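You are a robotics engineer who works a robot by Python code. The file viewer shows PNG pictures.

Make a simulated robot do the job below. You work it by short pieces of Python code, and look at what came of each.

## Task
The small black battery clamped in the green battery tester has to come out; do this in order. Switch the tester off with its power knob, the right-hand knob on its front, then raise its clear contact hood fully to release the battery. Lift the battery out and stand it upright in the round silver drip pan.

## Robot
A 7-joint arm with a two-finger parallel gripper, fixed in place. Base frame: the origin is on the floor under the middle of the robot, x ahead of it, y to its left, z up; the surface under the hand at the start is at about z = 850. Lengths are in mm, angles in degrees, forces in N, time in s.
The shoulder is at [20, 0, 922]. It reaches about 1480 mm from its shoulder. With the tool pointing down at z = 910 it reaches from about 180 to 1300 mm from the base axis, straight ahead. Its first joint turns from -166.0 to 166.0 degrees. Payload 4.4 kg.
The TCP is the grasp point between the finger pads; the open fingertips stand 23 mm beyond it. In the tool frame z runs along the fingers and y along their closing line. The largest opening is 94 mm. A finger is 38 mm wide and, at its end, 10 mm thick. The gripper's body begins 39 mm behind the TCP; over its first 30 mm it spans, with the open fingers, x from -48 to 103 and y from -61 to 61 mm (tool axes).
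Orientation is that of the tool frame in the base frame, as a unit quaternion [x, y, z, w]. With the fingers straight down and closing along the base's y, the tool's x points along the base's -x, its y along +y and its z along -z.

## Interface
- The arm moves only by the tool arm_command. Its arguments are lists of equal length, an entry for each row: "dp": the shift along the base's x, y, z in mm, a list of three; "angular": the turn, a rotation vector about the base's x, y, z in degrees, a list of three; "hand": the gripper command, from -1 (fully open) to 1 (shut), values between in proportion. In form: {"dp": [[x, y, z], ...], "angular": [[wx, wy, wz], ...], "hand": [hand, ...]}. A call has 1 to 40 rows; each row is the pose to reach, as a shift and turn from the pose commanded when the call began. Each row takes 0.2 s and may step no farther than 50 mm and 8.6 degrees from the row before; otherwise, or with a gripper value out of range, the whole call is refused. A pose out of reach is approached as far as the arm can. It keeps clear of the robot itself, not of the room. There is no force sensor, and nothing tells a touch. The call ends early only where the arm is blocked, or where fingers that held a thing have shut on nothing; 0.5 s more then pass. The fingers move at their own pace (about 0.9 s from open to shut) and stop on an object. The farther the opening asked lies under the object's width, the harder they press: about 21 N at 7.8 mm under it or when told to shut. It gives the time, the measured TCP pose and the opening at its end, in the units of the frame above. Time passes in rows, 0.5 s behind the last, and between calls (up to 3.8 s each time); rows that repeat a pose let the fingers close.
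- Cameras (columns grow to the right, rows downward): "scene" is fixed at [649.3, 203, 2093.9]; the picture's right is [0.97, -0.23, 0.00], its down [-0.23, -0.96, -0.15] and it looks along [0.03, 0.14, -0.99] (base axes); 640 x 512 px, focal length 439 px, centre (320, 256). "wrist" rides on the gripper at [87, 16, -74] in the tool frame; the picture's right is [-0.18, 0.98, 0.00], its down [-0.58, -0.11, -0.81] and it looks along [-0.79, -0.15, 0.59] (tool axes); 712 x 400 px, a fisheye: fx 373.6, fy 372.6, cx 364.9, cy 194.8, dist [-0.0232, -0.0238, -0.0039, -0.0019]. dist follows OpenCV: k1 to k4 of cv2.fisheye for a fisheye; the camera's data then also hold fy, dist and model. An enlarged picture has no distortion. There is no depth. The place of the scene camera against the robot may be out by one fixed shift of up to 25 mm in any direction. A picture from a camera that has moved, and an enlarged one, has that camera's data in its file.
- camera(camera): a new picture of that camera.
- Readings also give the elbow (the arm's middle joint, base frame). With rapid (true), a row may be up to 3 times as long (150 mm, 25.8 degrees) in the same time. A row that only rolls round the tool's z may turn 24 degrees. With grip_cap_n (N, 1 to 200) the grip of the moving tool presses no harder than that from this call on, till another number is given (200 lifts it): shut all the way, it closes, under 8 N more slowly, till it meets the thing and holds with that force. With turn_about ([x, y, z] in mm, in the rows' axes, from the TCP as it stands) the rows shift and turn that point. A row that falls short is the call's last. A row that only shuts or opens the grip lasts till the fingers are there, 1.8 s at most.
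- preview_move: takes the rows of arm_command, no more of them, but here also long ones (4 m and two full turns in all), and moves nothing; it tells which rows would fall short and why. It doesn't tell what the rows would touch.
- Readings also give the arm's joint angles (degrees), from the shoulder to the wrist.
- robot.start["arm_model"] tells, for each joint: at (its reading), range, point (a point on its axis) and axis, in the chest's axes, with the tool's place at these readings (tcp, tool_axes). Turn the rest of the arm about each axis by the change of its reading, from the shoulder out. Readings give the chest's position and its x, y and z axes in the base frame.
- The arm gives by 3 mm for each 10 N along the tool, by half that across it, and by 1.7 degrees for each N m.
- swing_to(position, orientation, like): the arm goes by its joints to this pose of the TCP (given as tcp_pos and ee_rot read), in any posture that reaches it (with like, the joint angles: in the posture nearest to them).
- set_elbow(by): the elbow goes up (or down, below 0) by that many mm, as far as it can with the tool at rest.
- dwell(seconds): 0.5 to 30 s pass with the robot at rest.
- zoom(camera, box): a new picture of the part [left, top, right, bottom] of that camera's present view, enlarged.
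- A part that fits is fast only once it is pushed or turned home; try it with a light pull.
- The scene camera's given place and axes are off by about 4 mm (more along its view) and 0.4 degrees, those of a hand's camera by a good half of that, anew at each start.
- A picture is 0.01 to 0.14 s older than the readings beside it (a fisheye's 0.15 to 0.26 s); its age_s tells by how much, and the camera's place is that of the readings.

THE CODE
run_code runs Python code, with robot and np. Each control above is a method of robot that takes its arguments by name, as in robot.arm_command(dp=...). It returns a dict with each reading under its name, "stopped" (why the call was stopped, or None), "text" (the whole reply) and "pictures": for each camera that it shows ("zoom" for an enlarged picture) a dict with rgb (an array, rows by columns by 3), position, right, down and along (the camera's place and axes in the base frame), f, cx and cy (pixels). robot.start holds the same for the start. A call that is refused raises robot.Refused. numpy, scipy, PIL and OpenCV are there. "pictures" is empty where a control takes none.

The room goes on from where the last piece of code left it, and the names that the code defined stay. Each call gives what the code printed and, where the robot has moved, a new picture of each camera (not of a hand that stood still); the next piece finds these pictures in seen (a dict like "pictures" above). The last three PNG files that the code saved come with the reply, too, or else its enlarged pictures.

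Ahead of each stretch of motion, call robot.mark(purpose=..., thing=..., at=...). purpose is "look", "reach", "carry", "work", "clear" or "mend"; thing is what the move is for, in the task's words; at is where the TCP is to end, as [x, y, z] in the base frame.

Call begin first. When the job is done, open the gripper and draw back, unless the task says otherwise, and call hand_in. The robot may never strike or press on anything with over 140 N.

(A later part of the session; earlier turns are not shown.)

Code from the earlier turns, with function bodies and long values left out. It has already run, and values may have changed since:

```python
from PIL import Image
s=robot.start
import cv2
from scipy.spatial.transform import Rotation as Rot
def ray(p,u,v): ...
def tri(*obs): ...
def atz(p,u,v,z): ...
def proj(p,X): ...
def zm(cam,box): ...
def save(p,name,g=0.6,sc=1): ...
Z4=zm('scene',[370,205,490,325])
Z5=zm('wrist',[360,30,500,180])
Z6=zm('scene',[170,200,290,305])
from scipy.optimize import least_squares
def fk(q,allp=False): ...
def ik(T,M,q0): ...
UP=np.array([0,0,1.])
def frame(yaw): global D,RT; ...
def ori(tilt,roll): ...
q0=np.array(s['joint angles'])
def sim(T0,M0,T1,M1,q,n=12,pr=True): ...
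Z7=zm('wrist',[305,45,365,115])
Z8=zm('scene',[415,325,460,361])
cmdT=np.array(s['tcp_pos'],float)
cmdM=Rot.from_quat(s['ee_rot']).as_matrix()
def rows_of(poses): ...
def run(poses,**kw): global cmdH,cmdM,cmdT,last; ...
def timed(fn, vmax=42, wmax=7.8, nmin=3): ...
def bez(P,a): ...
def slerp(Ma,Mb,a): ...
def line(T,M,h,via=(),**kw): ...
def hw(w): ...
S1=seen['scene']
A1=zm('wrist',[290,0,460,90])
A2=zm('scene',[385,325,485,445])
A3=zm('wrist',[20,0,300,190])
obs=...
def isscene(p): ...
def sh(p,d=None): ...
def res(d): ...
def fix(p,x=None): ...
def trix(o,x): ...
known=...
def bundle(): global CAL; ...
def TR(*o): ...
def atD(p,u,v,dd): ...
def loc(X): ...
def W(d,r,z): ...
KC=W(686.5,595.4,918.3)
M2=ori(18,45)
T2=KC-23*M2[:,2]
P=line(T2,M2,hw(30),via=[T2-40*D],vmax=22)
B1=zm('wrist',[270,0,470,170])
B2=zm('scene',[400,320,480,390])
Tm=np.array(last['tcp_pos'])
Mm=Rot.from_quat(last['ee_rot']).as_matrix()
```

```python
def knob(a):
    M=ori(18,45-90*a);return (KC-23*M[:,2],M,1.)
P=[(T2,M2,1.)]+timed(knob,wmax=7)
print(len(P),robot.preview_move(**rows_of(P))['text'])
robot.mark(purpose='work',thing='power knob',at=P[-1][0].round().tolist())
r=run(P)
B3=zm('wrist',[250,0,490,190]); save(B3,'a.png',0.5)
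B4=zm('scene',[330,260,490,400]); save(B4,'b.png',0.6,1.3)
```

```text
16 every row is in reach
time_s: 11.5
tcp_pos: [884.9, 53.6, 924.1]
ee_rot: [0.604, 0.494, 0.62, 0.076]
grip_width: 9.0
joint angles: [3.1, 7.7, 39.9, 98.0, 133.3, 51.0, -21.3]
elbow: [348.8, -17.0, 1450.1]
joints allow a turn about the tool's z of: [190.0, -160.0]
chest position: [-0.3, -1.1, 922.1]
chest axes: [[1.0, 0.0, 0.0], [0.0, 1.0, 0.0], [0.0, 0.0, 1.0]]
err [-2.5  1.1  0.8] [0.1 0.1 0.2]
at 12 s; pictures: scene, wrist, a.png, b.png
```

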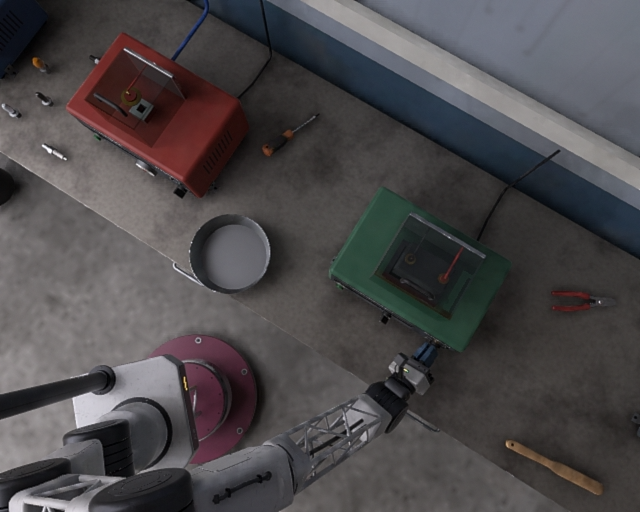

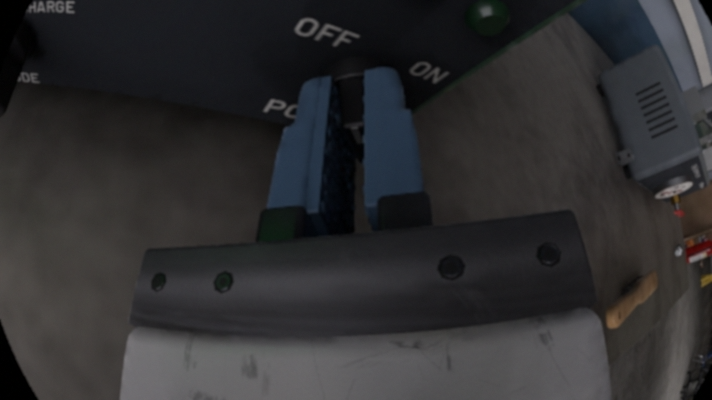

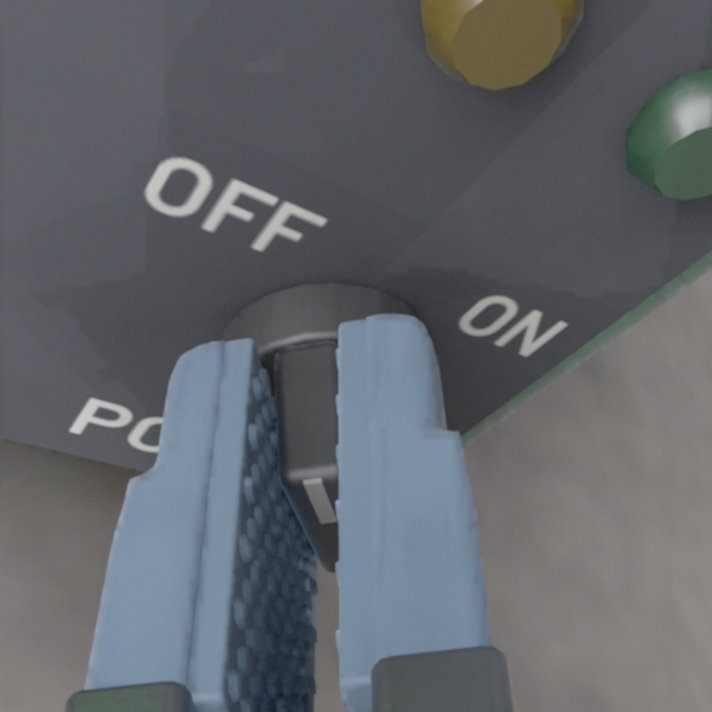

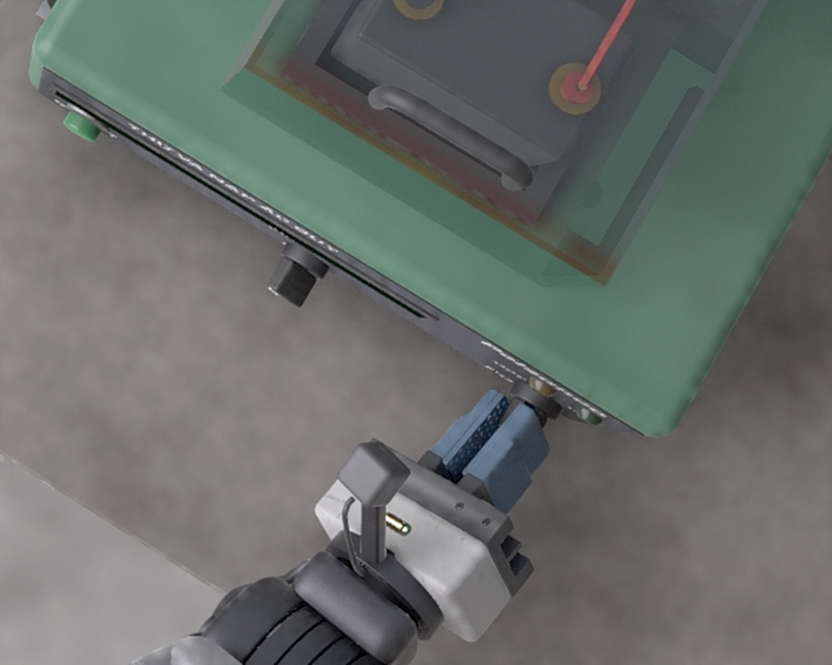

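```python
def tri2(*o):
    # a line along RT seen in several pictures -> (D,z)
    A=np.zeros((2,2));b=np.zeros(2);R=[]
    for p,u,v in o:
        oo,d=ray(fix(p),u,v);oo=np.array([oo@D,oo[2]]);d=np.array([d@D,d[2]]);d/=np.linalg.norm(d)
        M=np.eye(2)-np.outer(d,d);A+=M;b+=M@oo;R.append((oo,M))
    x=np.linalg.solve(A,b);return x.round(1),[round(float(np.linalg.norm(M@(x-o))),1) for o,M in R]
def AZ(p,u,v,z): return loc(atz(fix(p),u,v,z))
print('bar',tri2((Z4,400/1.5,522/1.5),(Z5,345/1.3,634/1.3),(A3,203,446)))
print('hinge',tri2((Z4,800/1.5,312/1.5),(Z5,520/1.3,882/1.3),(A3,297,101)))
print('hinge ends',AZ(Z4,358/1.5,53/1.5,1130),AZ(Z4,832/1.5,331/1.5,1130))
print('feet',AZ(Z4,304/1.5,485/1.5,1131),AZ(Z4,484/1.5,594/1.5,1131))
print('bar edges',AZ(Z4,407/1.5,510/1.5,1165),AZ(Z4,392/1.5,535/1.5,1165))
print('hood front',AZ(Z4,122/1.5,441/1.5,1131),AZ(Z4,608/1.5,738/1.5,1131))
print('battery top',[AZ(Z4,u/1.5,v/1.5,1103.7) for u,v in [(366,241),(643,400),(545,567),(274,402)]])
sc=s['pictures']['scene']
print('bench back',AZ(sc,210,12,850),AZ(sc,638,258,850),'bench front',AZ(sc,0,153,850),AZ(sc,560,500,850))
print('ledge',tri2((sc,560,168),(A3,385,80)),tri2((sc,560,130),(A3,288,50)),tri2((sc,560,150),(A3,288,50)))
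Zw=zm('scene',[400,40,640,260]);save(Zw,'a.png',0.7)
print('pan',AZ(Z6,340,278,853),AZ(Z6,181,278,853),AZ(Z6,498,278,853))
for z in (880,900,910,920,930): print(z,AZ(Z6,318,263,z),np.linalg.norm(AZ(Z6,121,263,z)-AZ(Z6,515,263,z)))
```

```text
bar (array([ 760.5, 1162.6]), [0.5, 0.5, 0.2])
hinge (array([ 903.7, 1126.1]), [0.1, 0.1, 0.1])
hinge ends [ 901.3  354.8 1130. ] [ 902.3  542.5 1130. ]
feet [ 760.5  415.  1131. ] [ 760.6  485.6 1131. ]
bar edges [ 765.3  444.3 1165. ] [ 755.5  444.2 1165. ]
hood front [ 740.6  354.5 1131. ] [ 740.6  544.9 1131. ]
battery top [array([ 851.9,  392.7, 1103.7]), array([ 854.1,  504.1, 1103.7]), array([ 784.7,  503.9, 1103.7]), array([ 785. ,  394.1, 1103.7])]
bench back [1218.3 -487.2  850. ] [1217.9  979.7  850. ] bench front [ 508.2 -760.5  850. ] [ 528.8 1087.5  850. ]
ledge (array([1165.3, 1138.6]), [0.0, 0.0]) (array([1197.5, 1208.8]), [0.0, 0.0]) (array([1164.2, 1199.2]), [0.0, 0.0])
pan [614.8   3.5 853. ] [565.7 -75.5 853. ] [663.5  82.  853. ]
880 [614.9  -5.2 880. ] 225.63220071612116
900 [6.145e+02 1.000e-01 9.000e+02] 221.9435964383744
910 [614.3   2.7 910. ] 219.8341420253005
920 [614.1   5.3 920. ] 218.13780048400602
930 [614.   8. 930.] 216.19826548795436
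at 12 s; pictures: a.png
```

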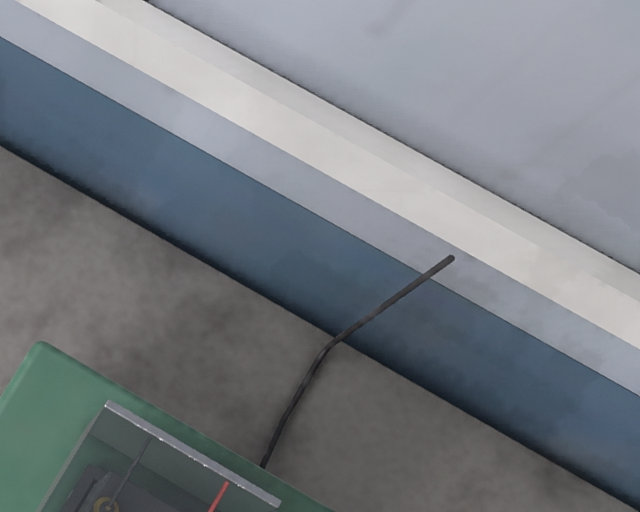

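```python
BAR=W(760.5,450.2,1162.6);HG=W(903.2,450.2,1127)
def oriH(t):
    t=np.radians(t);z=D*np.cos(t)-UP*np.sin(t);x=-RT;return np.c_[x,np.cross(z,x),z]
def barat(a): return HG+Rot.from_rotvec(-RT*np.radians(a)).apply(BAR-HG)
def hood(a,h=1.,t0=15):
    M=oriH(t0+a);return (barat(a)-8*M[:,2],M,h)
print([loc(barat(a)) for a in (0,45,90,110)])
Th,Mh,_=hood(0)
PP=[(cmdT-50*D,cmdM,0),(Th-60*Mh[:,2],Mh,0)]+[hood(a) for a in range(0,140,10)]
print(robot.preview_move(**rows_of(PP))['text'])
q=np.array(last['joint angles'])
for T,M,h in PP:
    q=ik(T,M,q);_,_,J=fk(q,True);print(q.round(0),loc(J[5]),loc(J[4]))
```

```text
[array([ 760.5,  450.2, 1162.6]), array([ 827.5,  450.2, 1253.1]), array([ 938.8,  450.2, 1269.7]), array([ 985.5,  450.2, 1248.9])]
would fall short: row 14, 15, 16 (row 14: joint 6 at its end (1 is at the shoulder); short by 19.0 mm and 7.0 degrees; no clear posture reaches the last pose from here)
[  6.   6.  40. 101. 131.  53. -22.] [446.3 551.7 962. ] [ 301.7  372.3 1318.4]
[ -5. -12.  39.  97. 107.  41. -35.] [ 523.8  450.2 1226. ] [ 255.2  221.  1461.4]
[ -8.  -8.  39.  93. 110.  39. -36.] [ 581.8  450.2 1210.5] [ 302.8  236.5 1448.3]
[ -8.  -8.  39.  89.  88.  33. -15.] [ 601.2  450.2 1265. ] [ 302.8  229.2 1470.5]
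[-10.  -8.  38.  84.  62.  32.  10.] [ 629.7  450.2 1315.4] [ 313.3  226.7 1488.5]
[-11.  -6.  37.  78.  40.  38.  31.] [ 666.6  450.2 1360. ] [ 333.7  228.3 1501.6]
[-13.  -3.  37.  72.  25.  47.  45.] [ 710.7  450.2 1397.5] [ 363.3  233.3 1509. ]
[-15.   0.  37.  64.  15.  58.  54.] [ 760.6  450.2 1426.9] [ 401.   240.7 1509.9]
[-16.   5.  36.  56.   8.  69.  60.] [ 814.8  450.2 1447.1] [ 445.2  249.4 1503.3]
[-18.  10.  36.  48.   2.  81.  63.] [ 871.7  450.2 1457.6] [ 494.2  258.7 1488.2]
[-20.  16.  36.  39.  -2.  94.  65.] [ 929.6  450.2 1458. ] [ 546.3  268.1 1463.5]
[-21.  23.  35.  29.  -6. 106.  65.] [ 986.7  450.2 1448.4] [ 599.7  277.1 1428. ]
[-22.  31.  34.  18. -11. 120.  64.] [1041.2  450.2 1429. ] [ 653.1  285.8 1379.4]
[-23.  42.  32.   4. -17. 134.  59.] [1091.6  450.2 1400.5] [ 706.9  294.9 1311. ]
[-24.  54.  21.  -1. -27. 145.  52.] [1136.2  450.2 1363.6] [ 754.   302.  1253.7]
[-24.  66.   4.   7. -37. 151.  44.] [1173.7  450.2 1319.5] [ 786.8  305.  1222.6]
at 12 s; pictures: scene, wrist
```

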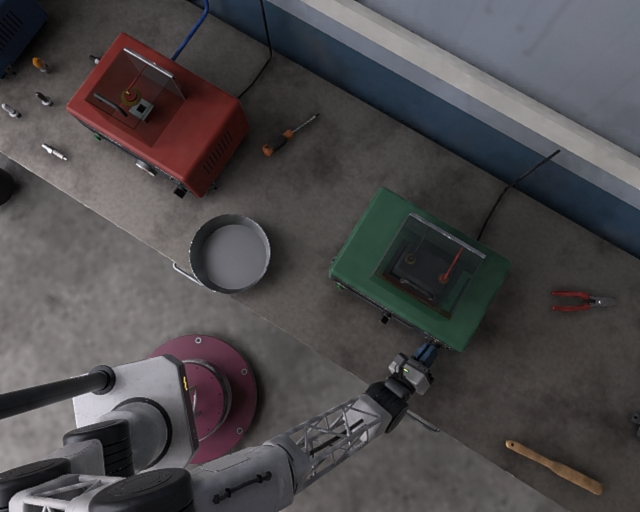

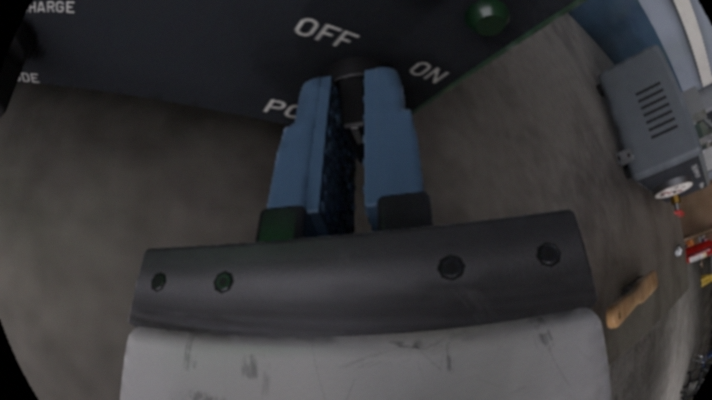

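```python
Ta=cmdT.copy();Ma=cmdM.copy();Tb=Ta-45*Ma[:,2]
robot.mark(purpose='clear',thing='power knob',at=Tb.round().tolist())
r=run([(Ta,Ma,hw(24))]+[(Ta+(Tb-Ta)*a,Ma,hw(24)) for a in (0.2,0.55,1)])
C1=zm('wrist',[260,0,470,130]); save(C1,'a.png',0.5)
Th,Mh,_=hood(0,t0=10)
Tp=Th-38*Mh[:,2]
P=line(Tp,Mh,hw(24),via=[cmdT+130*UP-15*D,Tp-75*Mh[:,2]+10*UP])
for T,M,h in P: print(loc(T+23*M[:,2]))
print(len(P),robot.preview_move(**rows_of(P))['text'])
robot.mark(purpose='reach',thing='contact hood handle',at=Tp.round().tolist())
r=run(P)
C2=zm('wrist',[220,0,520,200]); save(C2,'b.png',0.5)
C3=zm('scene',[360,240,470,340]); save(C3,'c.png',0.6,1.3)
```

```text
time_s: 12.9
tcp_pos: [850.8, 29.9, 933.3]
ee_rot: [0.605, 0.493, 0.621, 0.078]
grip_width: 24.3
joint angles: [5.1, 4.6, 40.4, 101.3, 131.9, 52.2, -21.3]
elbow: [319.9, -23.9, 1466.1]
joints allow a turn about the tool's z of: [190.0, -160.0]
chest position: [-0.3, -1.1, 922.1]
chest axes: [[1.0, 0.0, 0.0], [0.0, 1.0, 0.0], [0.0, 0.0, 1.0]]
err [0.6 0.7 0.1] [ 0.1 -0.  -0.1]
[642.4 584.9 942. ]
[640.8 581.  969.7]
[ 641.1  569.5 1010. ]
[ 644.6  552.8 1048.4]
[ 651.5  532.2 1084.4]
[ 662.5  508.7 1117.6]
[ 679.3  483.4 1146.7]
[ 705.1  460.2 1166.5]
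[ 726.3  451.6 1169. ]
[ 737.8  450.2 1166.6]
10 every row is in reach
time_s: 15.3
tcp_pos: [823.8, 185.5, 1170.2]
ee_rot: [0.293, 0.707, 0.595, 0.245]
grip_width: 24.3
joint angles: [-5.3, -8.0, 35.6, 99.0, 116.3, 44.6, -43.0]
elbow: [173.8, 16.4, 1533.9]
joints allow a turn about the tool's z of: [220.0, -150.0]
chest position: [-0.3, -1.1, 922.1]
chest axes: [[1.0, 0.0, 0.0], [0.0, 1.0, 0.0], [0.0, 0.0, 1.0]]
err [-0.3 -1.9 -0.4] [0.2 0.  0.1]
at 15 s; pictures: scene, wrist, a.png, b.png, c.png
```

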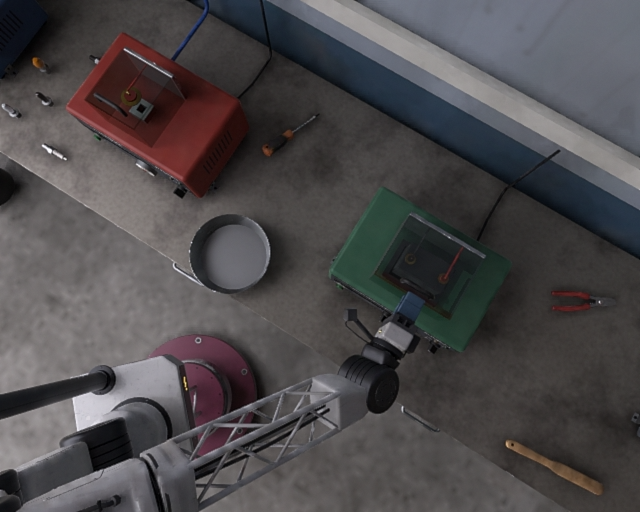

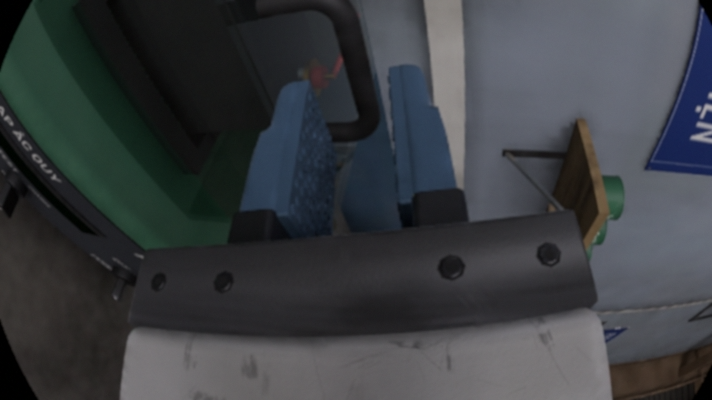

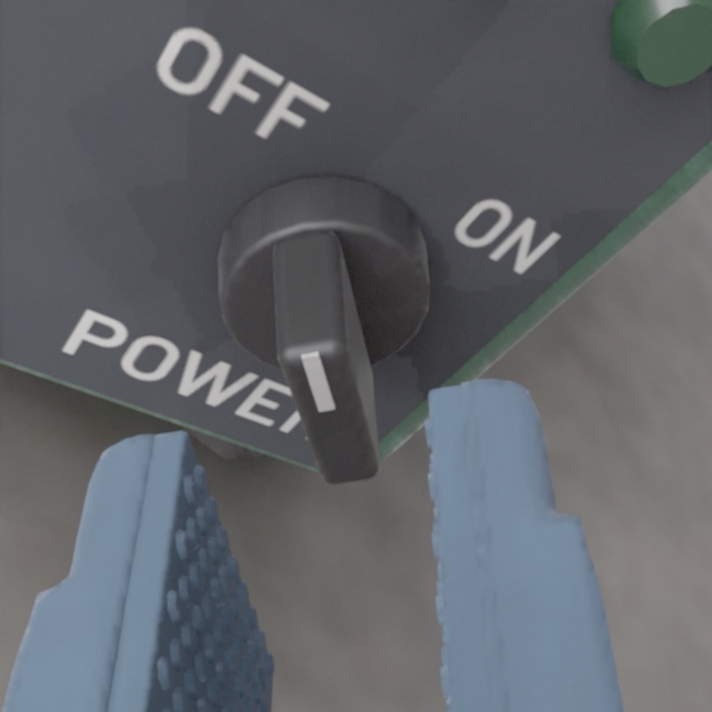

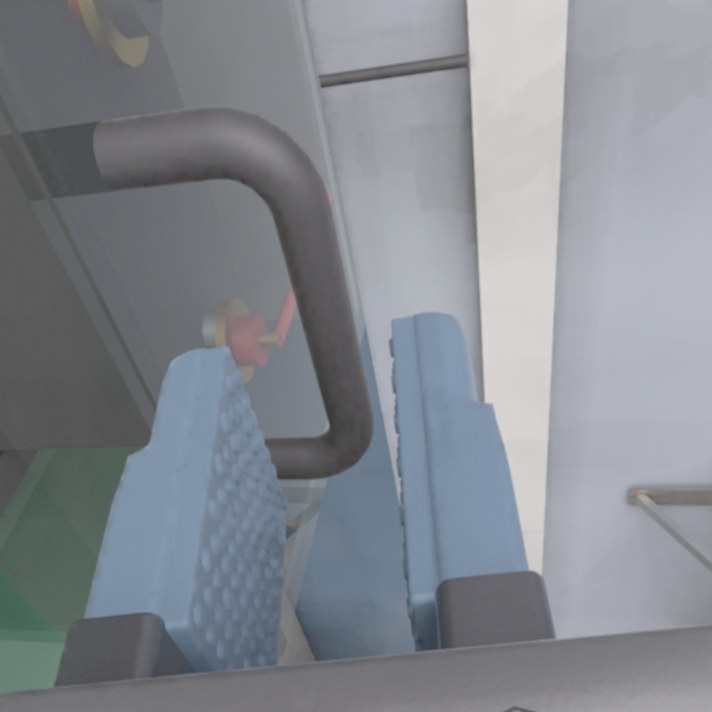

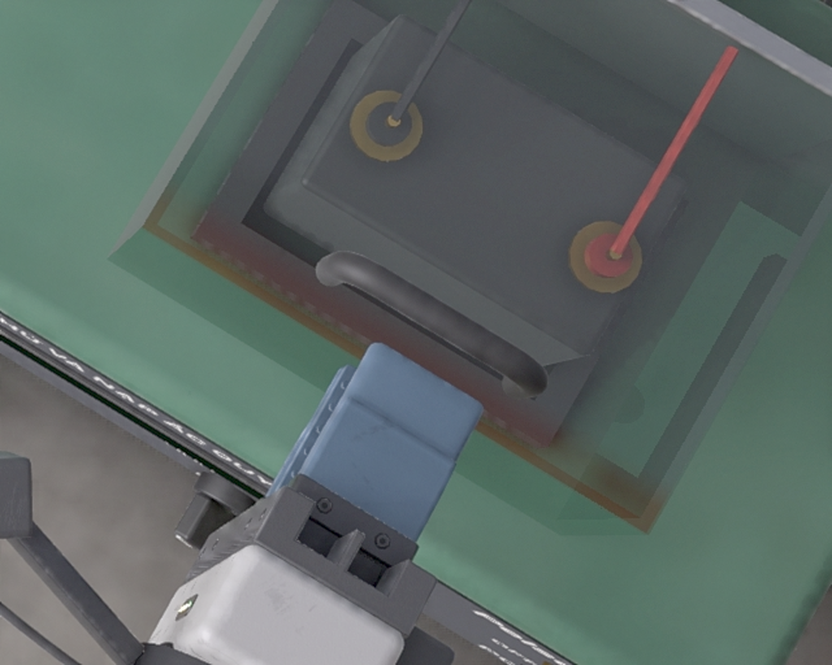

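```python
print('bar',tri2((Z4,400/1.5,522/1.5),(C2,324,300)),tri2((Z4,400/1.5,522/1.5),(C2,344,390)),tri2((Z4,400/1.5,522/1.5),(C2,305,230)))
print('red pin',TR((C2,281,338),(Z4,576/1.5,468/1.5)))
print('left foot',TR((C2,103,156),(Z4,304/1.5,485/1.5)))
c=np.array([loc(atD(C1,u,v,675)) for u,v in [(281,357),(345,351),(378,476),(327,484)]]);a=(c[0]+c[1]-c[2]-c[3])/2;print('knob',c.mean(0),np.degrees(np.arctan2(a[1],a[2])))
Tm=np.array(last['tcp_pos']);Mm=Rot.from_quat(last['ee_rot']).as_matrix()
for y in (-12.15,12.15): print(proj(fix(C2),Tm+Mm@[19,y,23]),proj(fix(C2),cmdT+cmdM@[19,y,23]))
print(Mm.T@(C2['position']-Tm),cmdM.T@(C2['position']-cmdT))
print(proj(fix(C2),BAR),proj(fix(C3),cmdT+cmdM@[0,22,23])*1.3)
```

```text
bar (array([ 761.4, 1160.6]), [0.0, 0.0]) (array([ 761.4, 1160.5]), [0.0, 0.0]) (array([ 761.5, 1160.1]), [0.0, 0.0])
red pin (array([ 923.9,  231.3, 1126.5]), [2.4, 2.4], 'D,RT', np.float64(816.8), np.float64(489.7))
left foot (array([ 830.7,  246.7, 1128.4]), [2.5, 2.5], 'D,RT', np.float64(761.8), np.float64(413.0))
knob [675.    593.775 913.55 ] -44.787532075832836
[245.88563528 368.91746444] [248.05757237 357.10883529]
[398.00305937 345.7685656 ] [400.32297846 333.11565378]
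[ 90.75126852  16.38587724 -73.70291914] [ 89.43412024  15.77054138 -75.33181508]
[344.63138863 353.5336435 ] [434.54331538 366.47562864]
at 15 s; pictures: none, as the robot has not moved
```

```python
BAR=W(761,450,1161.7);HG=W(903.4,450,1126.3)
def hood(a,h=1.):
    M=oriH(a+10*max(0,1-a/100.)-max(0,a-110)*0.5);return (barat(a)-8*M[:,2],M,h)
Th,Mh,_=hood(0)
robot.mark(purpose='reach',thing='contact hood handle',at=Th.round().tolist())
r=run(line(Th,Mh,hw(24),vmax=20)+[(Th,Mh,1.)],grip_cap_n=15)
C4=zm('wrist',[220,0,520,200]); save(C4,'a.png',0.5)
if not r['stopped'] and 6<r['grip_width']<13:
    P=timed(lambda a:hood(88*a),wmax=5)
    print(len(P),robot.preview_move(**rows_of(P))['text'])
    robot.mark(purpose='work',thing='contact hood',at=P[-1][0].round().tolist())
    r=run(P)
    print('tool err',cmdM.T@(np.array(r['tcp_pos'])-P[-1][0]))
    C5=zm('wrist',[220,0,520,200]); save(C5,'b.png',0.5)
    C6=zm('scene',[350,170,530,330]); save(C6,'c.png',0.6,1.3)
```

```text
time_s: 18.1
tcp_pos: [851.6, 214.2, 1161.2]
ee_rot: [0.299, 0.707, 0.594, 0.241]
grip_width: 10.0
joint angles: [-7.3, -5.2, 35.7, 96.0, 118.1, 43.0, -43.0]
elbow: [200.6, 23.2, 1527.9]
joints allow a turn about the tool's z of: [220.0, -150.0]
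chest position: [-0.3, -1.1, 922.1]
chest axes: [[1.0, 0.0, 0.0], [0.0, 1.0, 0.0], [0.0, 0.0, 1.0]]
err [ 0.9 -0.1 -1.9] [ 0.4  0.8 -0.2]
18 every row is in reach
time_s: 22.0
tcp_pos: [976.2, 341.3, 1273.3]
ee_rot: [0.391, 0.92, 0.004, 0.002]
grip_width: 10.0
joint angles: [-19.6, 31.1, -0.4, 66.3, 0.1, 82.5, 65.6]
elbow: [385.9, 130.3, 1476.4]
joints allow a turn about the tool's z of: [100.0, -230.0]
chest position: [-0.3, -1.2, 922.1]
chest axes: [[1.0, 0.0, -0.0001], [0.0, 1.0, 0.0], [0.0001, 0.0, 1.0]]
err [-2.2 -0.7 -4.5] [-0.2  0.2 -1.1]
tool err [ 1.05790462 -2.14716099  4.51837753]
at 22 s; pictures: scene, wrist, a.png, b.png, c.png
```

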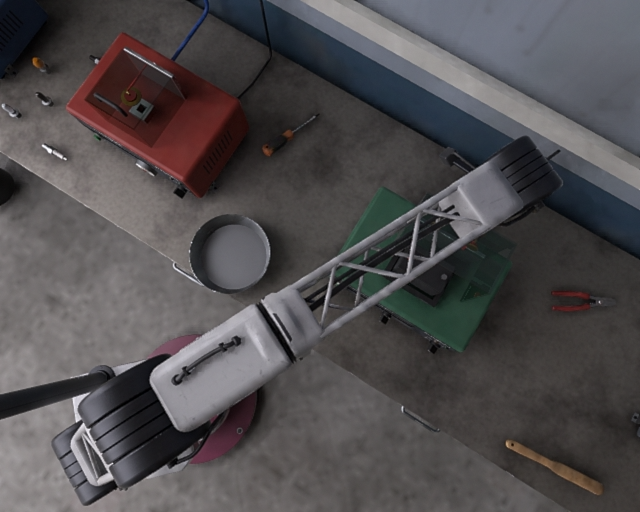

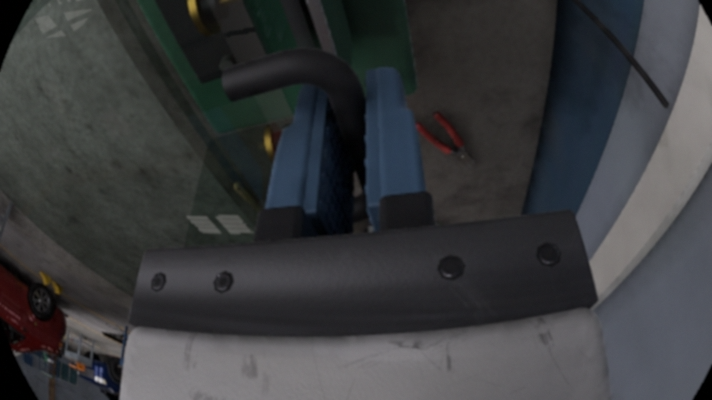

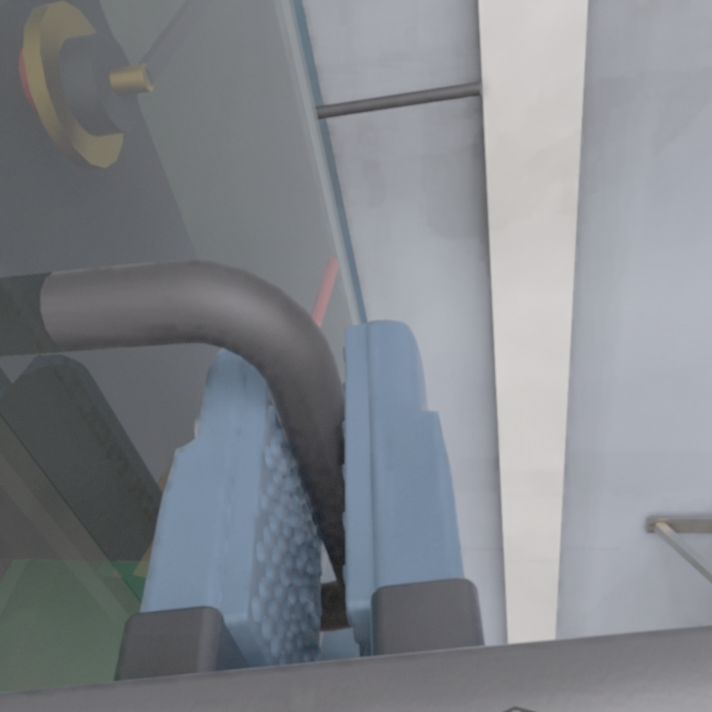

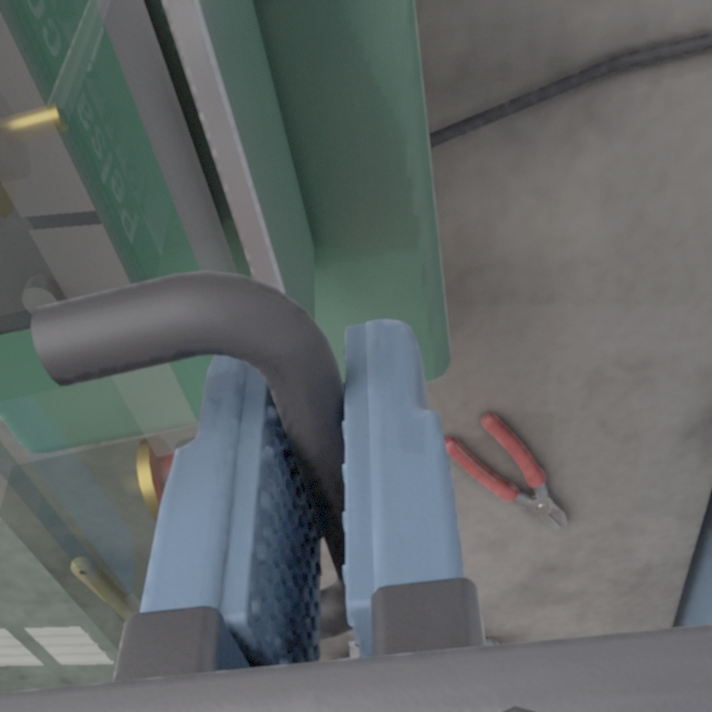

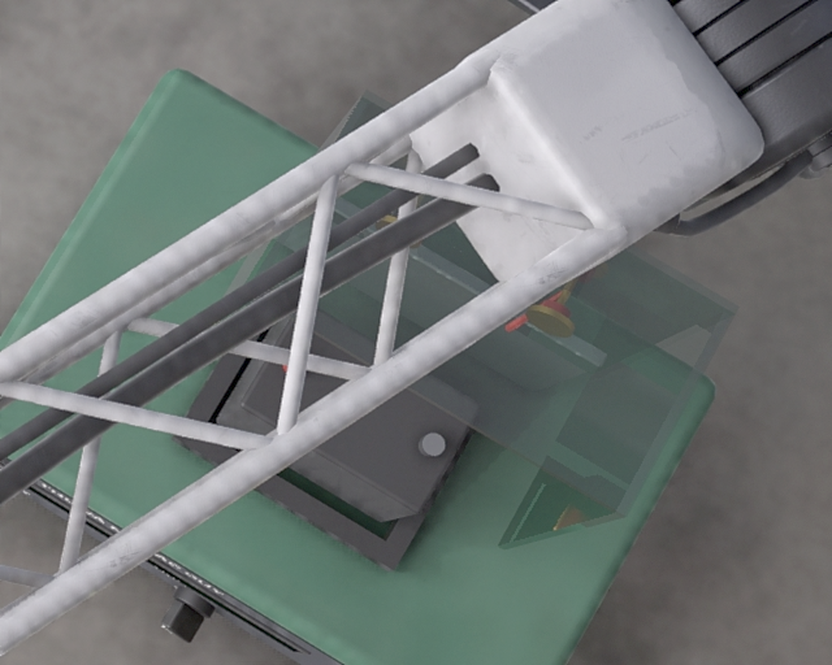

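```python
def atR(p,u,v,rr):
    o,d=ray(fix(p),u,v);return o+d*(rr-o@RT)/(d@RT)
for nm,u,v in [('FT',738,311),('FB',622,516),('RB',499,548)]:
    print(nm,loc(atR(C6,u/1.3,v/1.3,544.7)))
print('closed',loc(atR(Z4,608/1.5,738/1.5,544.7)),loc(atR(Z4,521/1.5,738/1.5,544.7)),loc(atR(Z4,826/1.5,342/1.5,544.7)))
def hp(x,a,d,r,z):
    H=W(x[0],r,x[1]);return H+Rot.from_rotvec(-RT*np.radians(a)).apply(W(d,r,z)-H)
def res(x):
    # x: hinge D,z, angle, bottom z, RT, rear D
    o=[]
    for p,sc_,a,L in [(C6,1.3,x[2],[(738,311,740.5,1131),(622,516,740.5,x[3]),(499,548,x[5],x[3])]),(Z4,1.5,0,[(608,738,740.5,1131),(521,738,740.5,x[3]),(826,342,x[5],1131)])]:
        for u,v,d,z in L:o+=list(proj(fix(p),hp(x,a,d,x[4],z))-np.array([u,v])/sc_)
    o+=list(proj(fix(C6),hp(x,x[2],740.5,354.5,1131))-np.array([364,90])/1.3)
    return o
f=least_squares(res,[898,1128,87,1015,544,897]);print(f.x.round(1),f.fun.round(1))
Tm=np.array(last['tcp_pos']);Mm=Rot.from_quat(last['ee_rot']).as_matrix()
print(loc(Tm+8*Mm[:,2]),loc(hp(f.x,f.x[2],761,450,1161.7)))
```

```text
FT [ 902.6  544.7 1287.7]
FB [ 795.7  544.7 1287.5]
RB [ 787.6  544.7 1126.8]
closed [ 740.5  544.7 1132.1] [ 740.8  544.7 1017.5] [ 900.6  544.7 1121.2]
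[ 895.9 1131.5   92.9 1021.8  543.7  897.8] [-1.6 -1.6  0.5  0.7  1.6  0.4 -2.3 -1.1  0.2 -0.5  2.6  1.   1.3  1.5]
[ 931.7  448.9 1265.3] [ 932.9  450.  1264.8]
at 22 s; pictures: none, as the robot has not moved
```

```python
HG=W(897.5,449.5,1128.5);BAR=W(760.7,449.5,1161.7)
def hood(a,h=1.):
    M=oriH(a-1-max(0,a-108)*0.4);return (barat(a)-8*M[:,2],M,h)
def meas():
    Tm=np.array(last['tcp_pos']);Mm=Rot.from_quat(last['ee_rot']).as_matrix()
    b=Tm+8*Mm[:,2]-(last['grip_width']-10)/2*Mm[:,1]-HG
    return np.degrees(np.arctan2(b[2],-b@D)-np.arctan2((BAR-HG)[2],-(BAR-HG)@D)),np.hypot(b[2],b@D)
print(meas())
ang=91;HP={}
for tgt in (96.5,102,107):
    P=[hood(ang+(tgt-ang)*a) for a in (0.5,1)]
    robot.mark(purpose='work',thing='contact hood',at=P[-1][0].round().tolist())
    r=run(P);ang=tgt
    m=meas();print('>>',tgt,m,r['grip_width'])
    HP[tgt]=zm('scene',[440,200,560,310])
    if r['stopped'] or r['grip_width']>11 or tgt-m[0]>1.3:break
for i,k in enumerate(HP): save(HP[k],'abc'[i]+'.png',0.6)
```

```text
(np.float64(90.38873608938916), np.float64(141.00677258572742))
time_s: 22.8
tcp_pos: [987.0, 350.6, 1268.8]
ee_rot: [0.387, 0.921, -0.045, -0.017]
grip_width: 10.2
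joint angles: [-20.4, 34.4, -1.2, 62.4, -2.5, 89.3, 66.2]
elbow: [411.0, 145.1, 1455.2]
joints allow a turn about the tool's z of: [100.0, -230.0]
chest position: [-0.3, -1.2, 922.1]
chest axes: [[1.0, 0.0, 0.0], [0.0, 1.0, 0.0], [0.0, 0.0, 1.0]]
err [-0.3 -1.   0.2] [-0.2 -0.1 -0.6]
>> 96.5 (np.float64(96.08592570571993), np.float64(140.59836038230162)) 10.2
time_s: 24.2
tcp_pos: [990.6, 355.6, 1265.8]
ee_rot: [0.387, 0.917, -0.094, -0.039]
grip_width: 17.9
joint angles: [-20.9, 37.4, -1.9, 58.8, -4.8, 96.3, 66.7]
elbow: [434.4, 162.0, 1439.4]
joints allow a turn about the tool's z of: [100.0, -230.0]
chest position: [-0.5, -1.2, 922.1]
chest axes: [[1.0, 0.0, 0.0003], [0.0, 1.0, 0.0002], [-0.0003, -0.0002, 1.0]]
err [-6.  -5.3  2.5] [-0.5  0.4 -0.8]
>> 102 (np.float64(96.94199486394584), np.float64(139.14791217862927)) 17.9
at 24 s; pictures: scene, wrist, a.png, b.png
```

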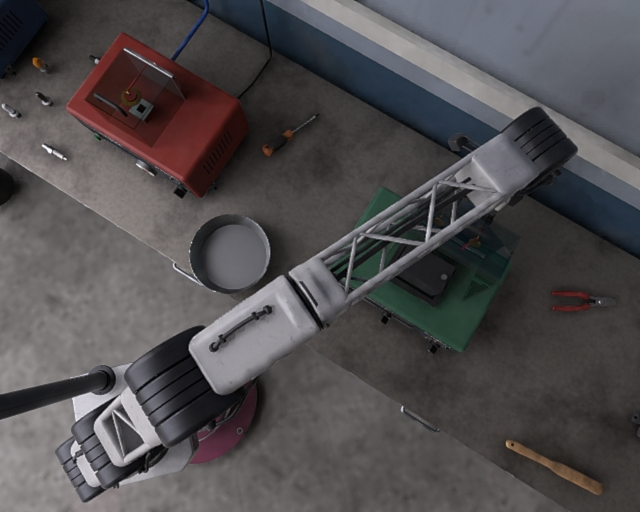

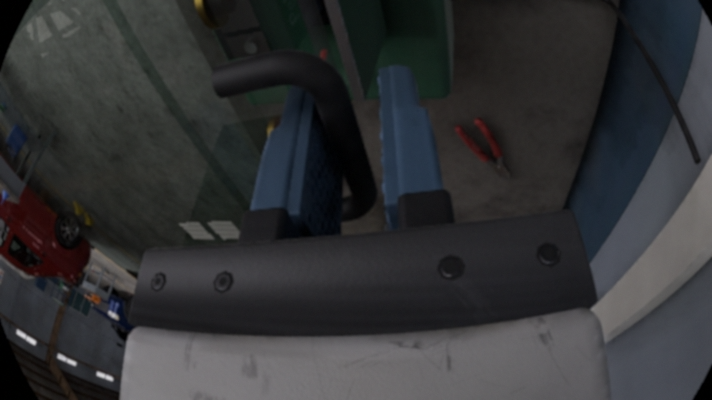

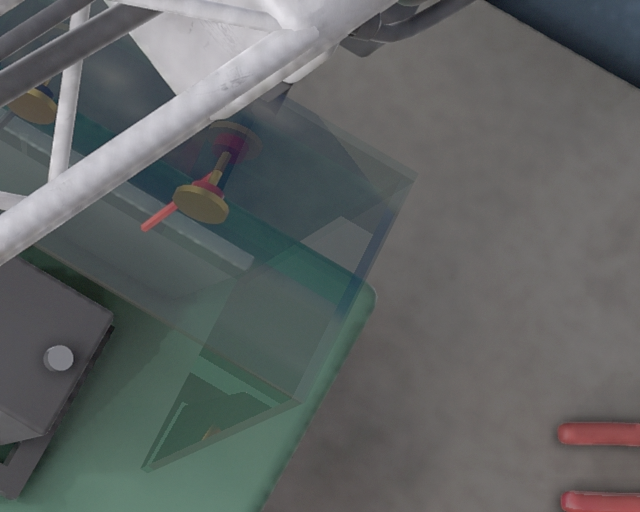

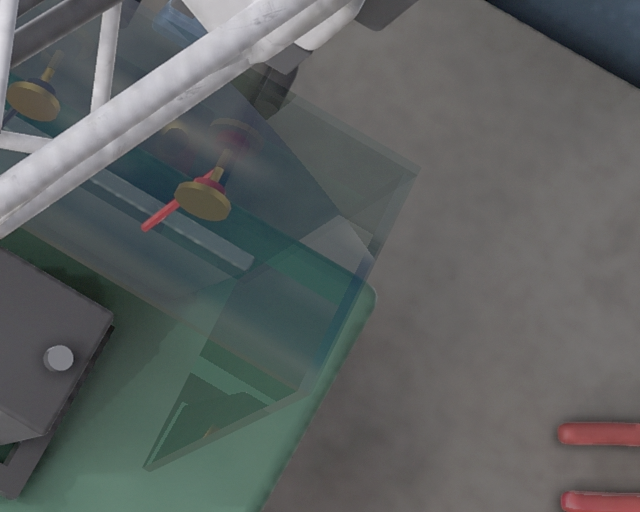

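```python
S5=seen['scene'];q5=np.array(last['joint angles'])
E1=zm('scene',[420,90,600,240])
def overlay(p,q,name,sc_,crop=None,R=45,hwid=40):
    T,M,J=fk(q,True);c=J[5];f=(J[5]-J[4]);f/=np.linalg.norm(f);ax=np.cross(f,M[:,2]);ax/=np.linalg.norm(ax);n=np.cross(ax,f)
    a=(255*(p['rgb']/255.)**0.55).astype(np.uint8);a=cv2.resize(a,None,fx=sc_,fy=sc_,interpolation=cv2.INTER_CUBIC)
    pp=fix(p)
    for w,col in ((-hwid,(255,0,0)),(0,(255,255,0)),(hwid,(0,255,255))):
        L=np.array([proj(pp,c+ax*w+R*(f*np.cos(t)+n*np.sin(t))) for t in np.linspace(0,2*np.pi,60)])*sc_
        cv2.polylines(a,[L.round().astype(np.int32)],True,col,1)
    if crop: l,t,r_,b=[int(x*sc_) for x in crop];a=a[t:b,l:r_]
    Image.fromarray(a).save(name)
overlay(s['pictures']['scene'],q0,'a.png',4,(110,250,350,450))
overlay(S1,np.array([13.4,17.6,23.1,101.4,92.5,68.4,87.0]),'b.png',6,(340,370,490,512))
overlay(E1,q5,'c.png',1.5)
```

```text
at 26 s; pictures: a.png, b.png, c.png
```

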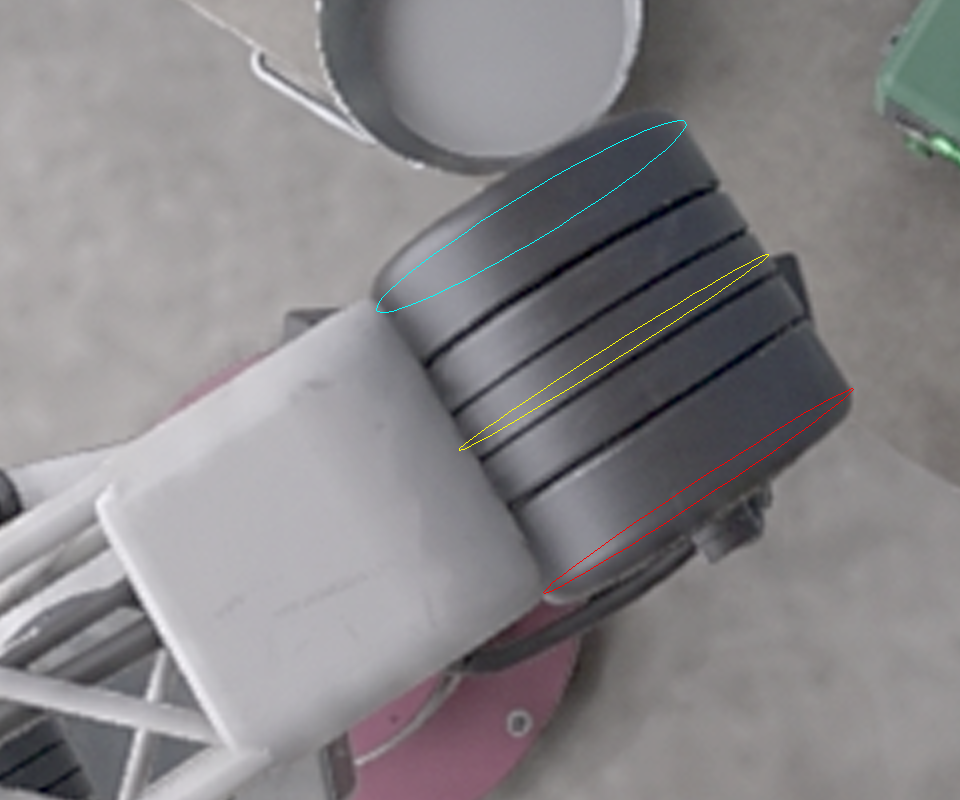

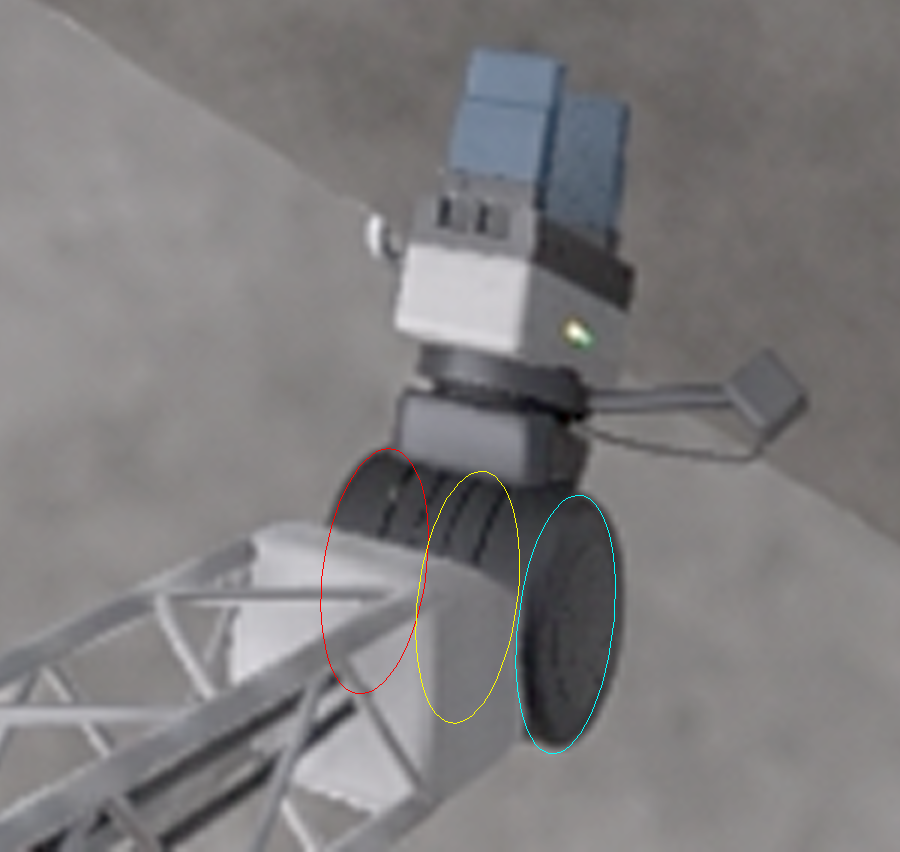

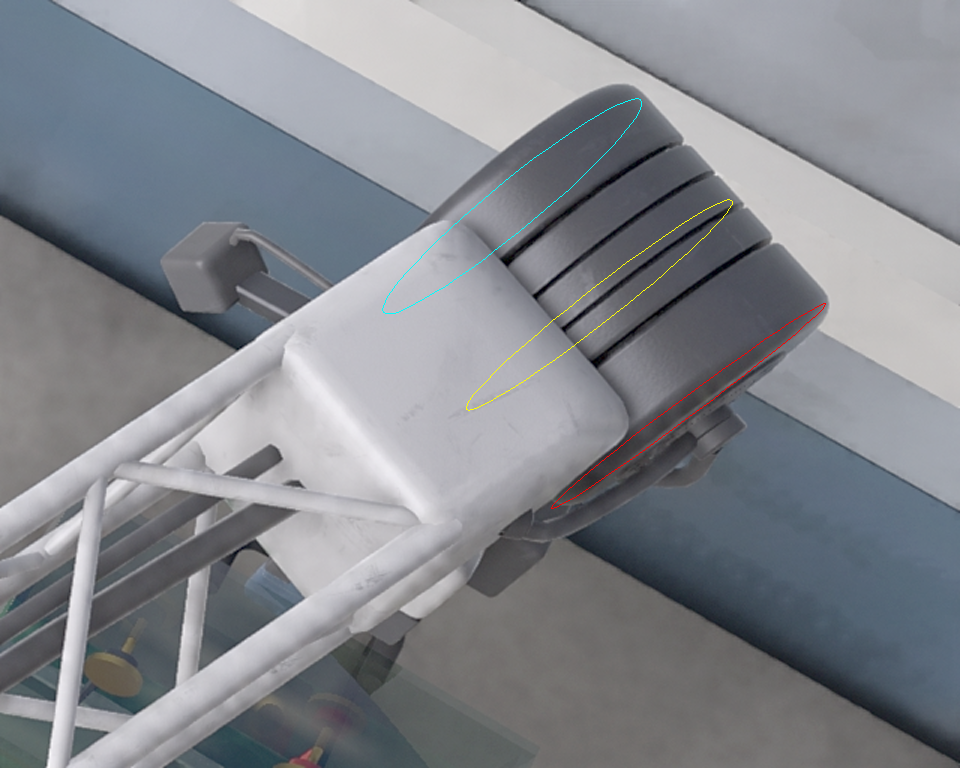

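```python
Tr,Mr,_=hood(97.6)
robot.mark(purpose='clear',thing='contact hood handle',at=Tr.round().tolist())
r=run([hood(100,hw(22)),hood(97.6,hw(22))])
F1=zm('scene',[440,200,560,310]);save(F1,'a.png',0.6)
F2=zm('wrist',[220,0,520,200]); save(F2,'b.png',0.5)
```

```text
time_s: 27.4
tcp_pos: [988.2, 353.6, 1268.1]
ee_rot: [0.381, 0.923, -0.053, -0.022]
grip_width: 22.0
joint angles: [-20.6, 35.3, -1.3, 61.2, -2.8, 90.9, 65.6]
elbow: [418.9, 148.9, 1453.1]
joints allow a turn about the tool's z of: [100.0, -230.0]
chest position: [-0.3, -1.1, 922.1]
chest axes: [[1.0, 0.0, 0.0], [0.0, 1.0, 0.0], [0.0, 0.0, 1.0]]
err [-1.   0.1  0.4] [ 0.  -0.   0.1]
at 27 s; pictures: scene, wrist, a.png, b.png
```

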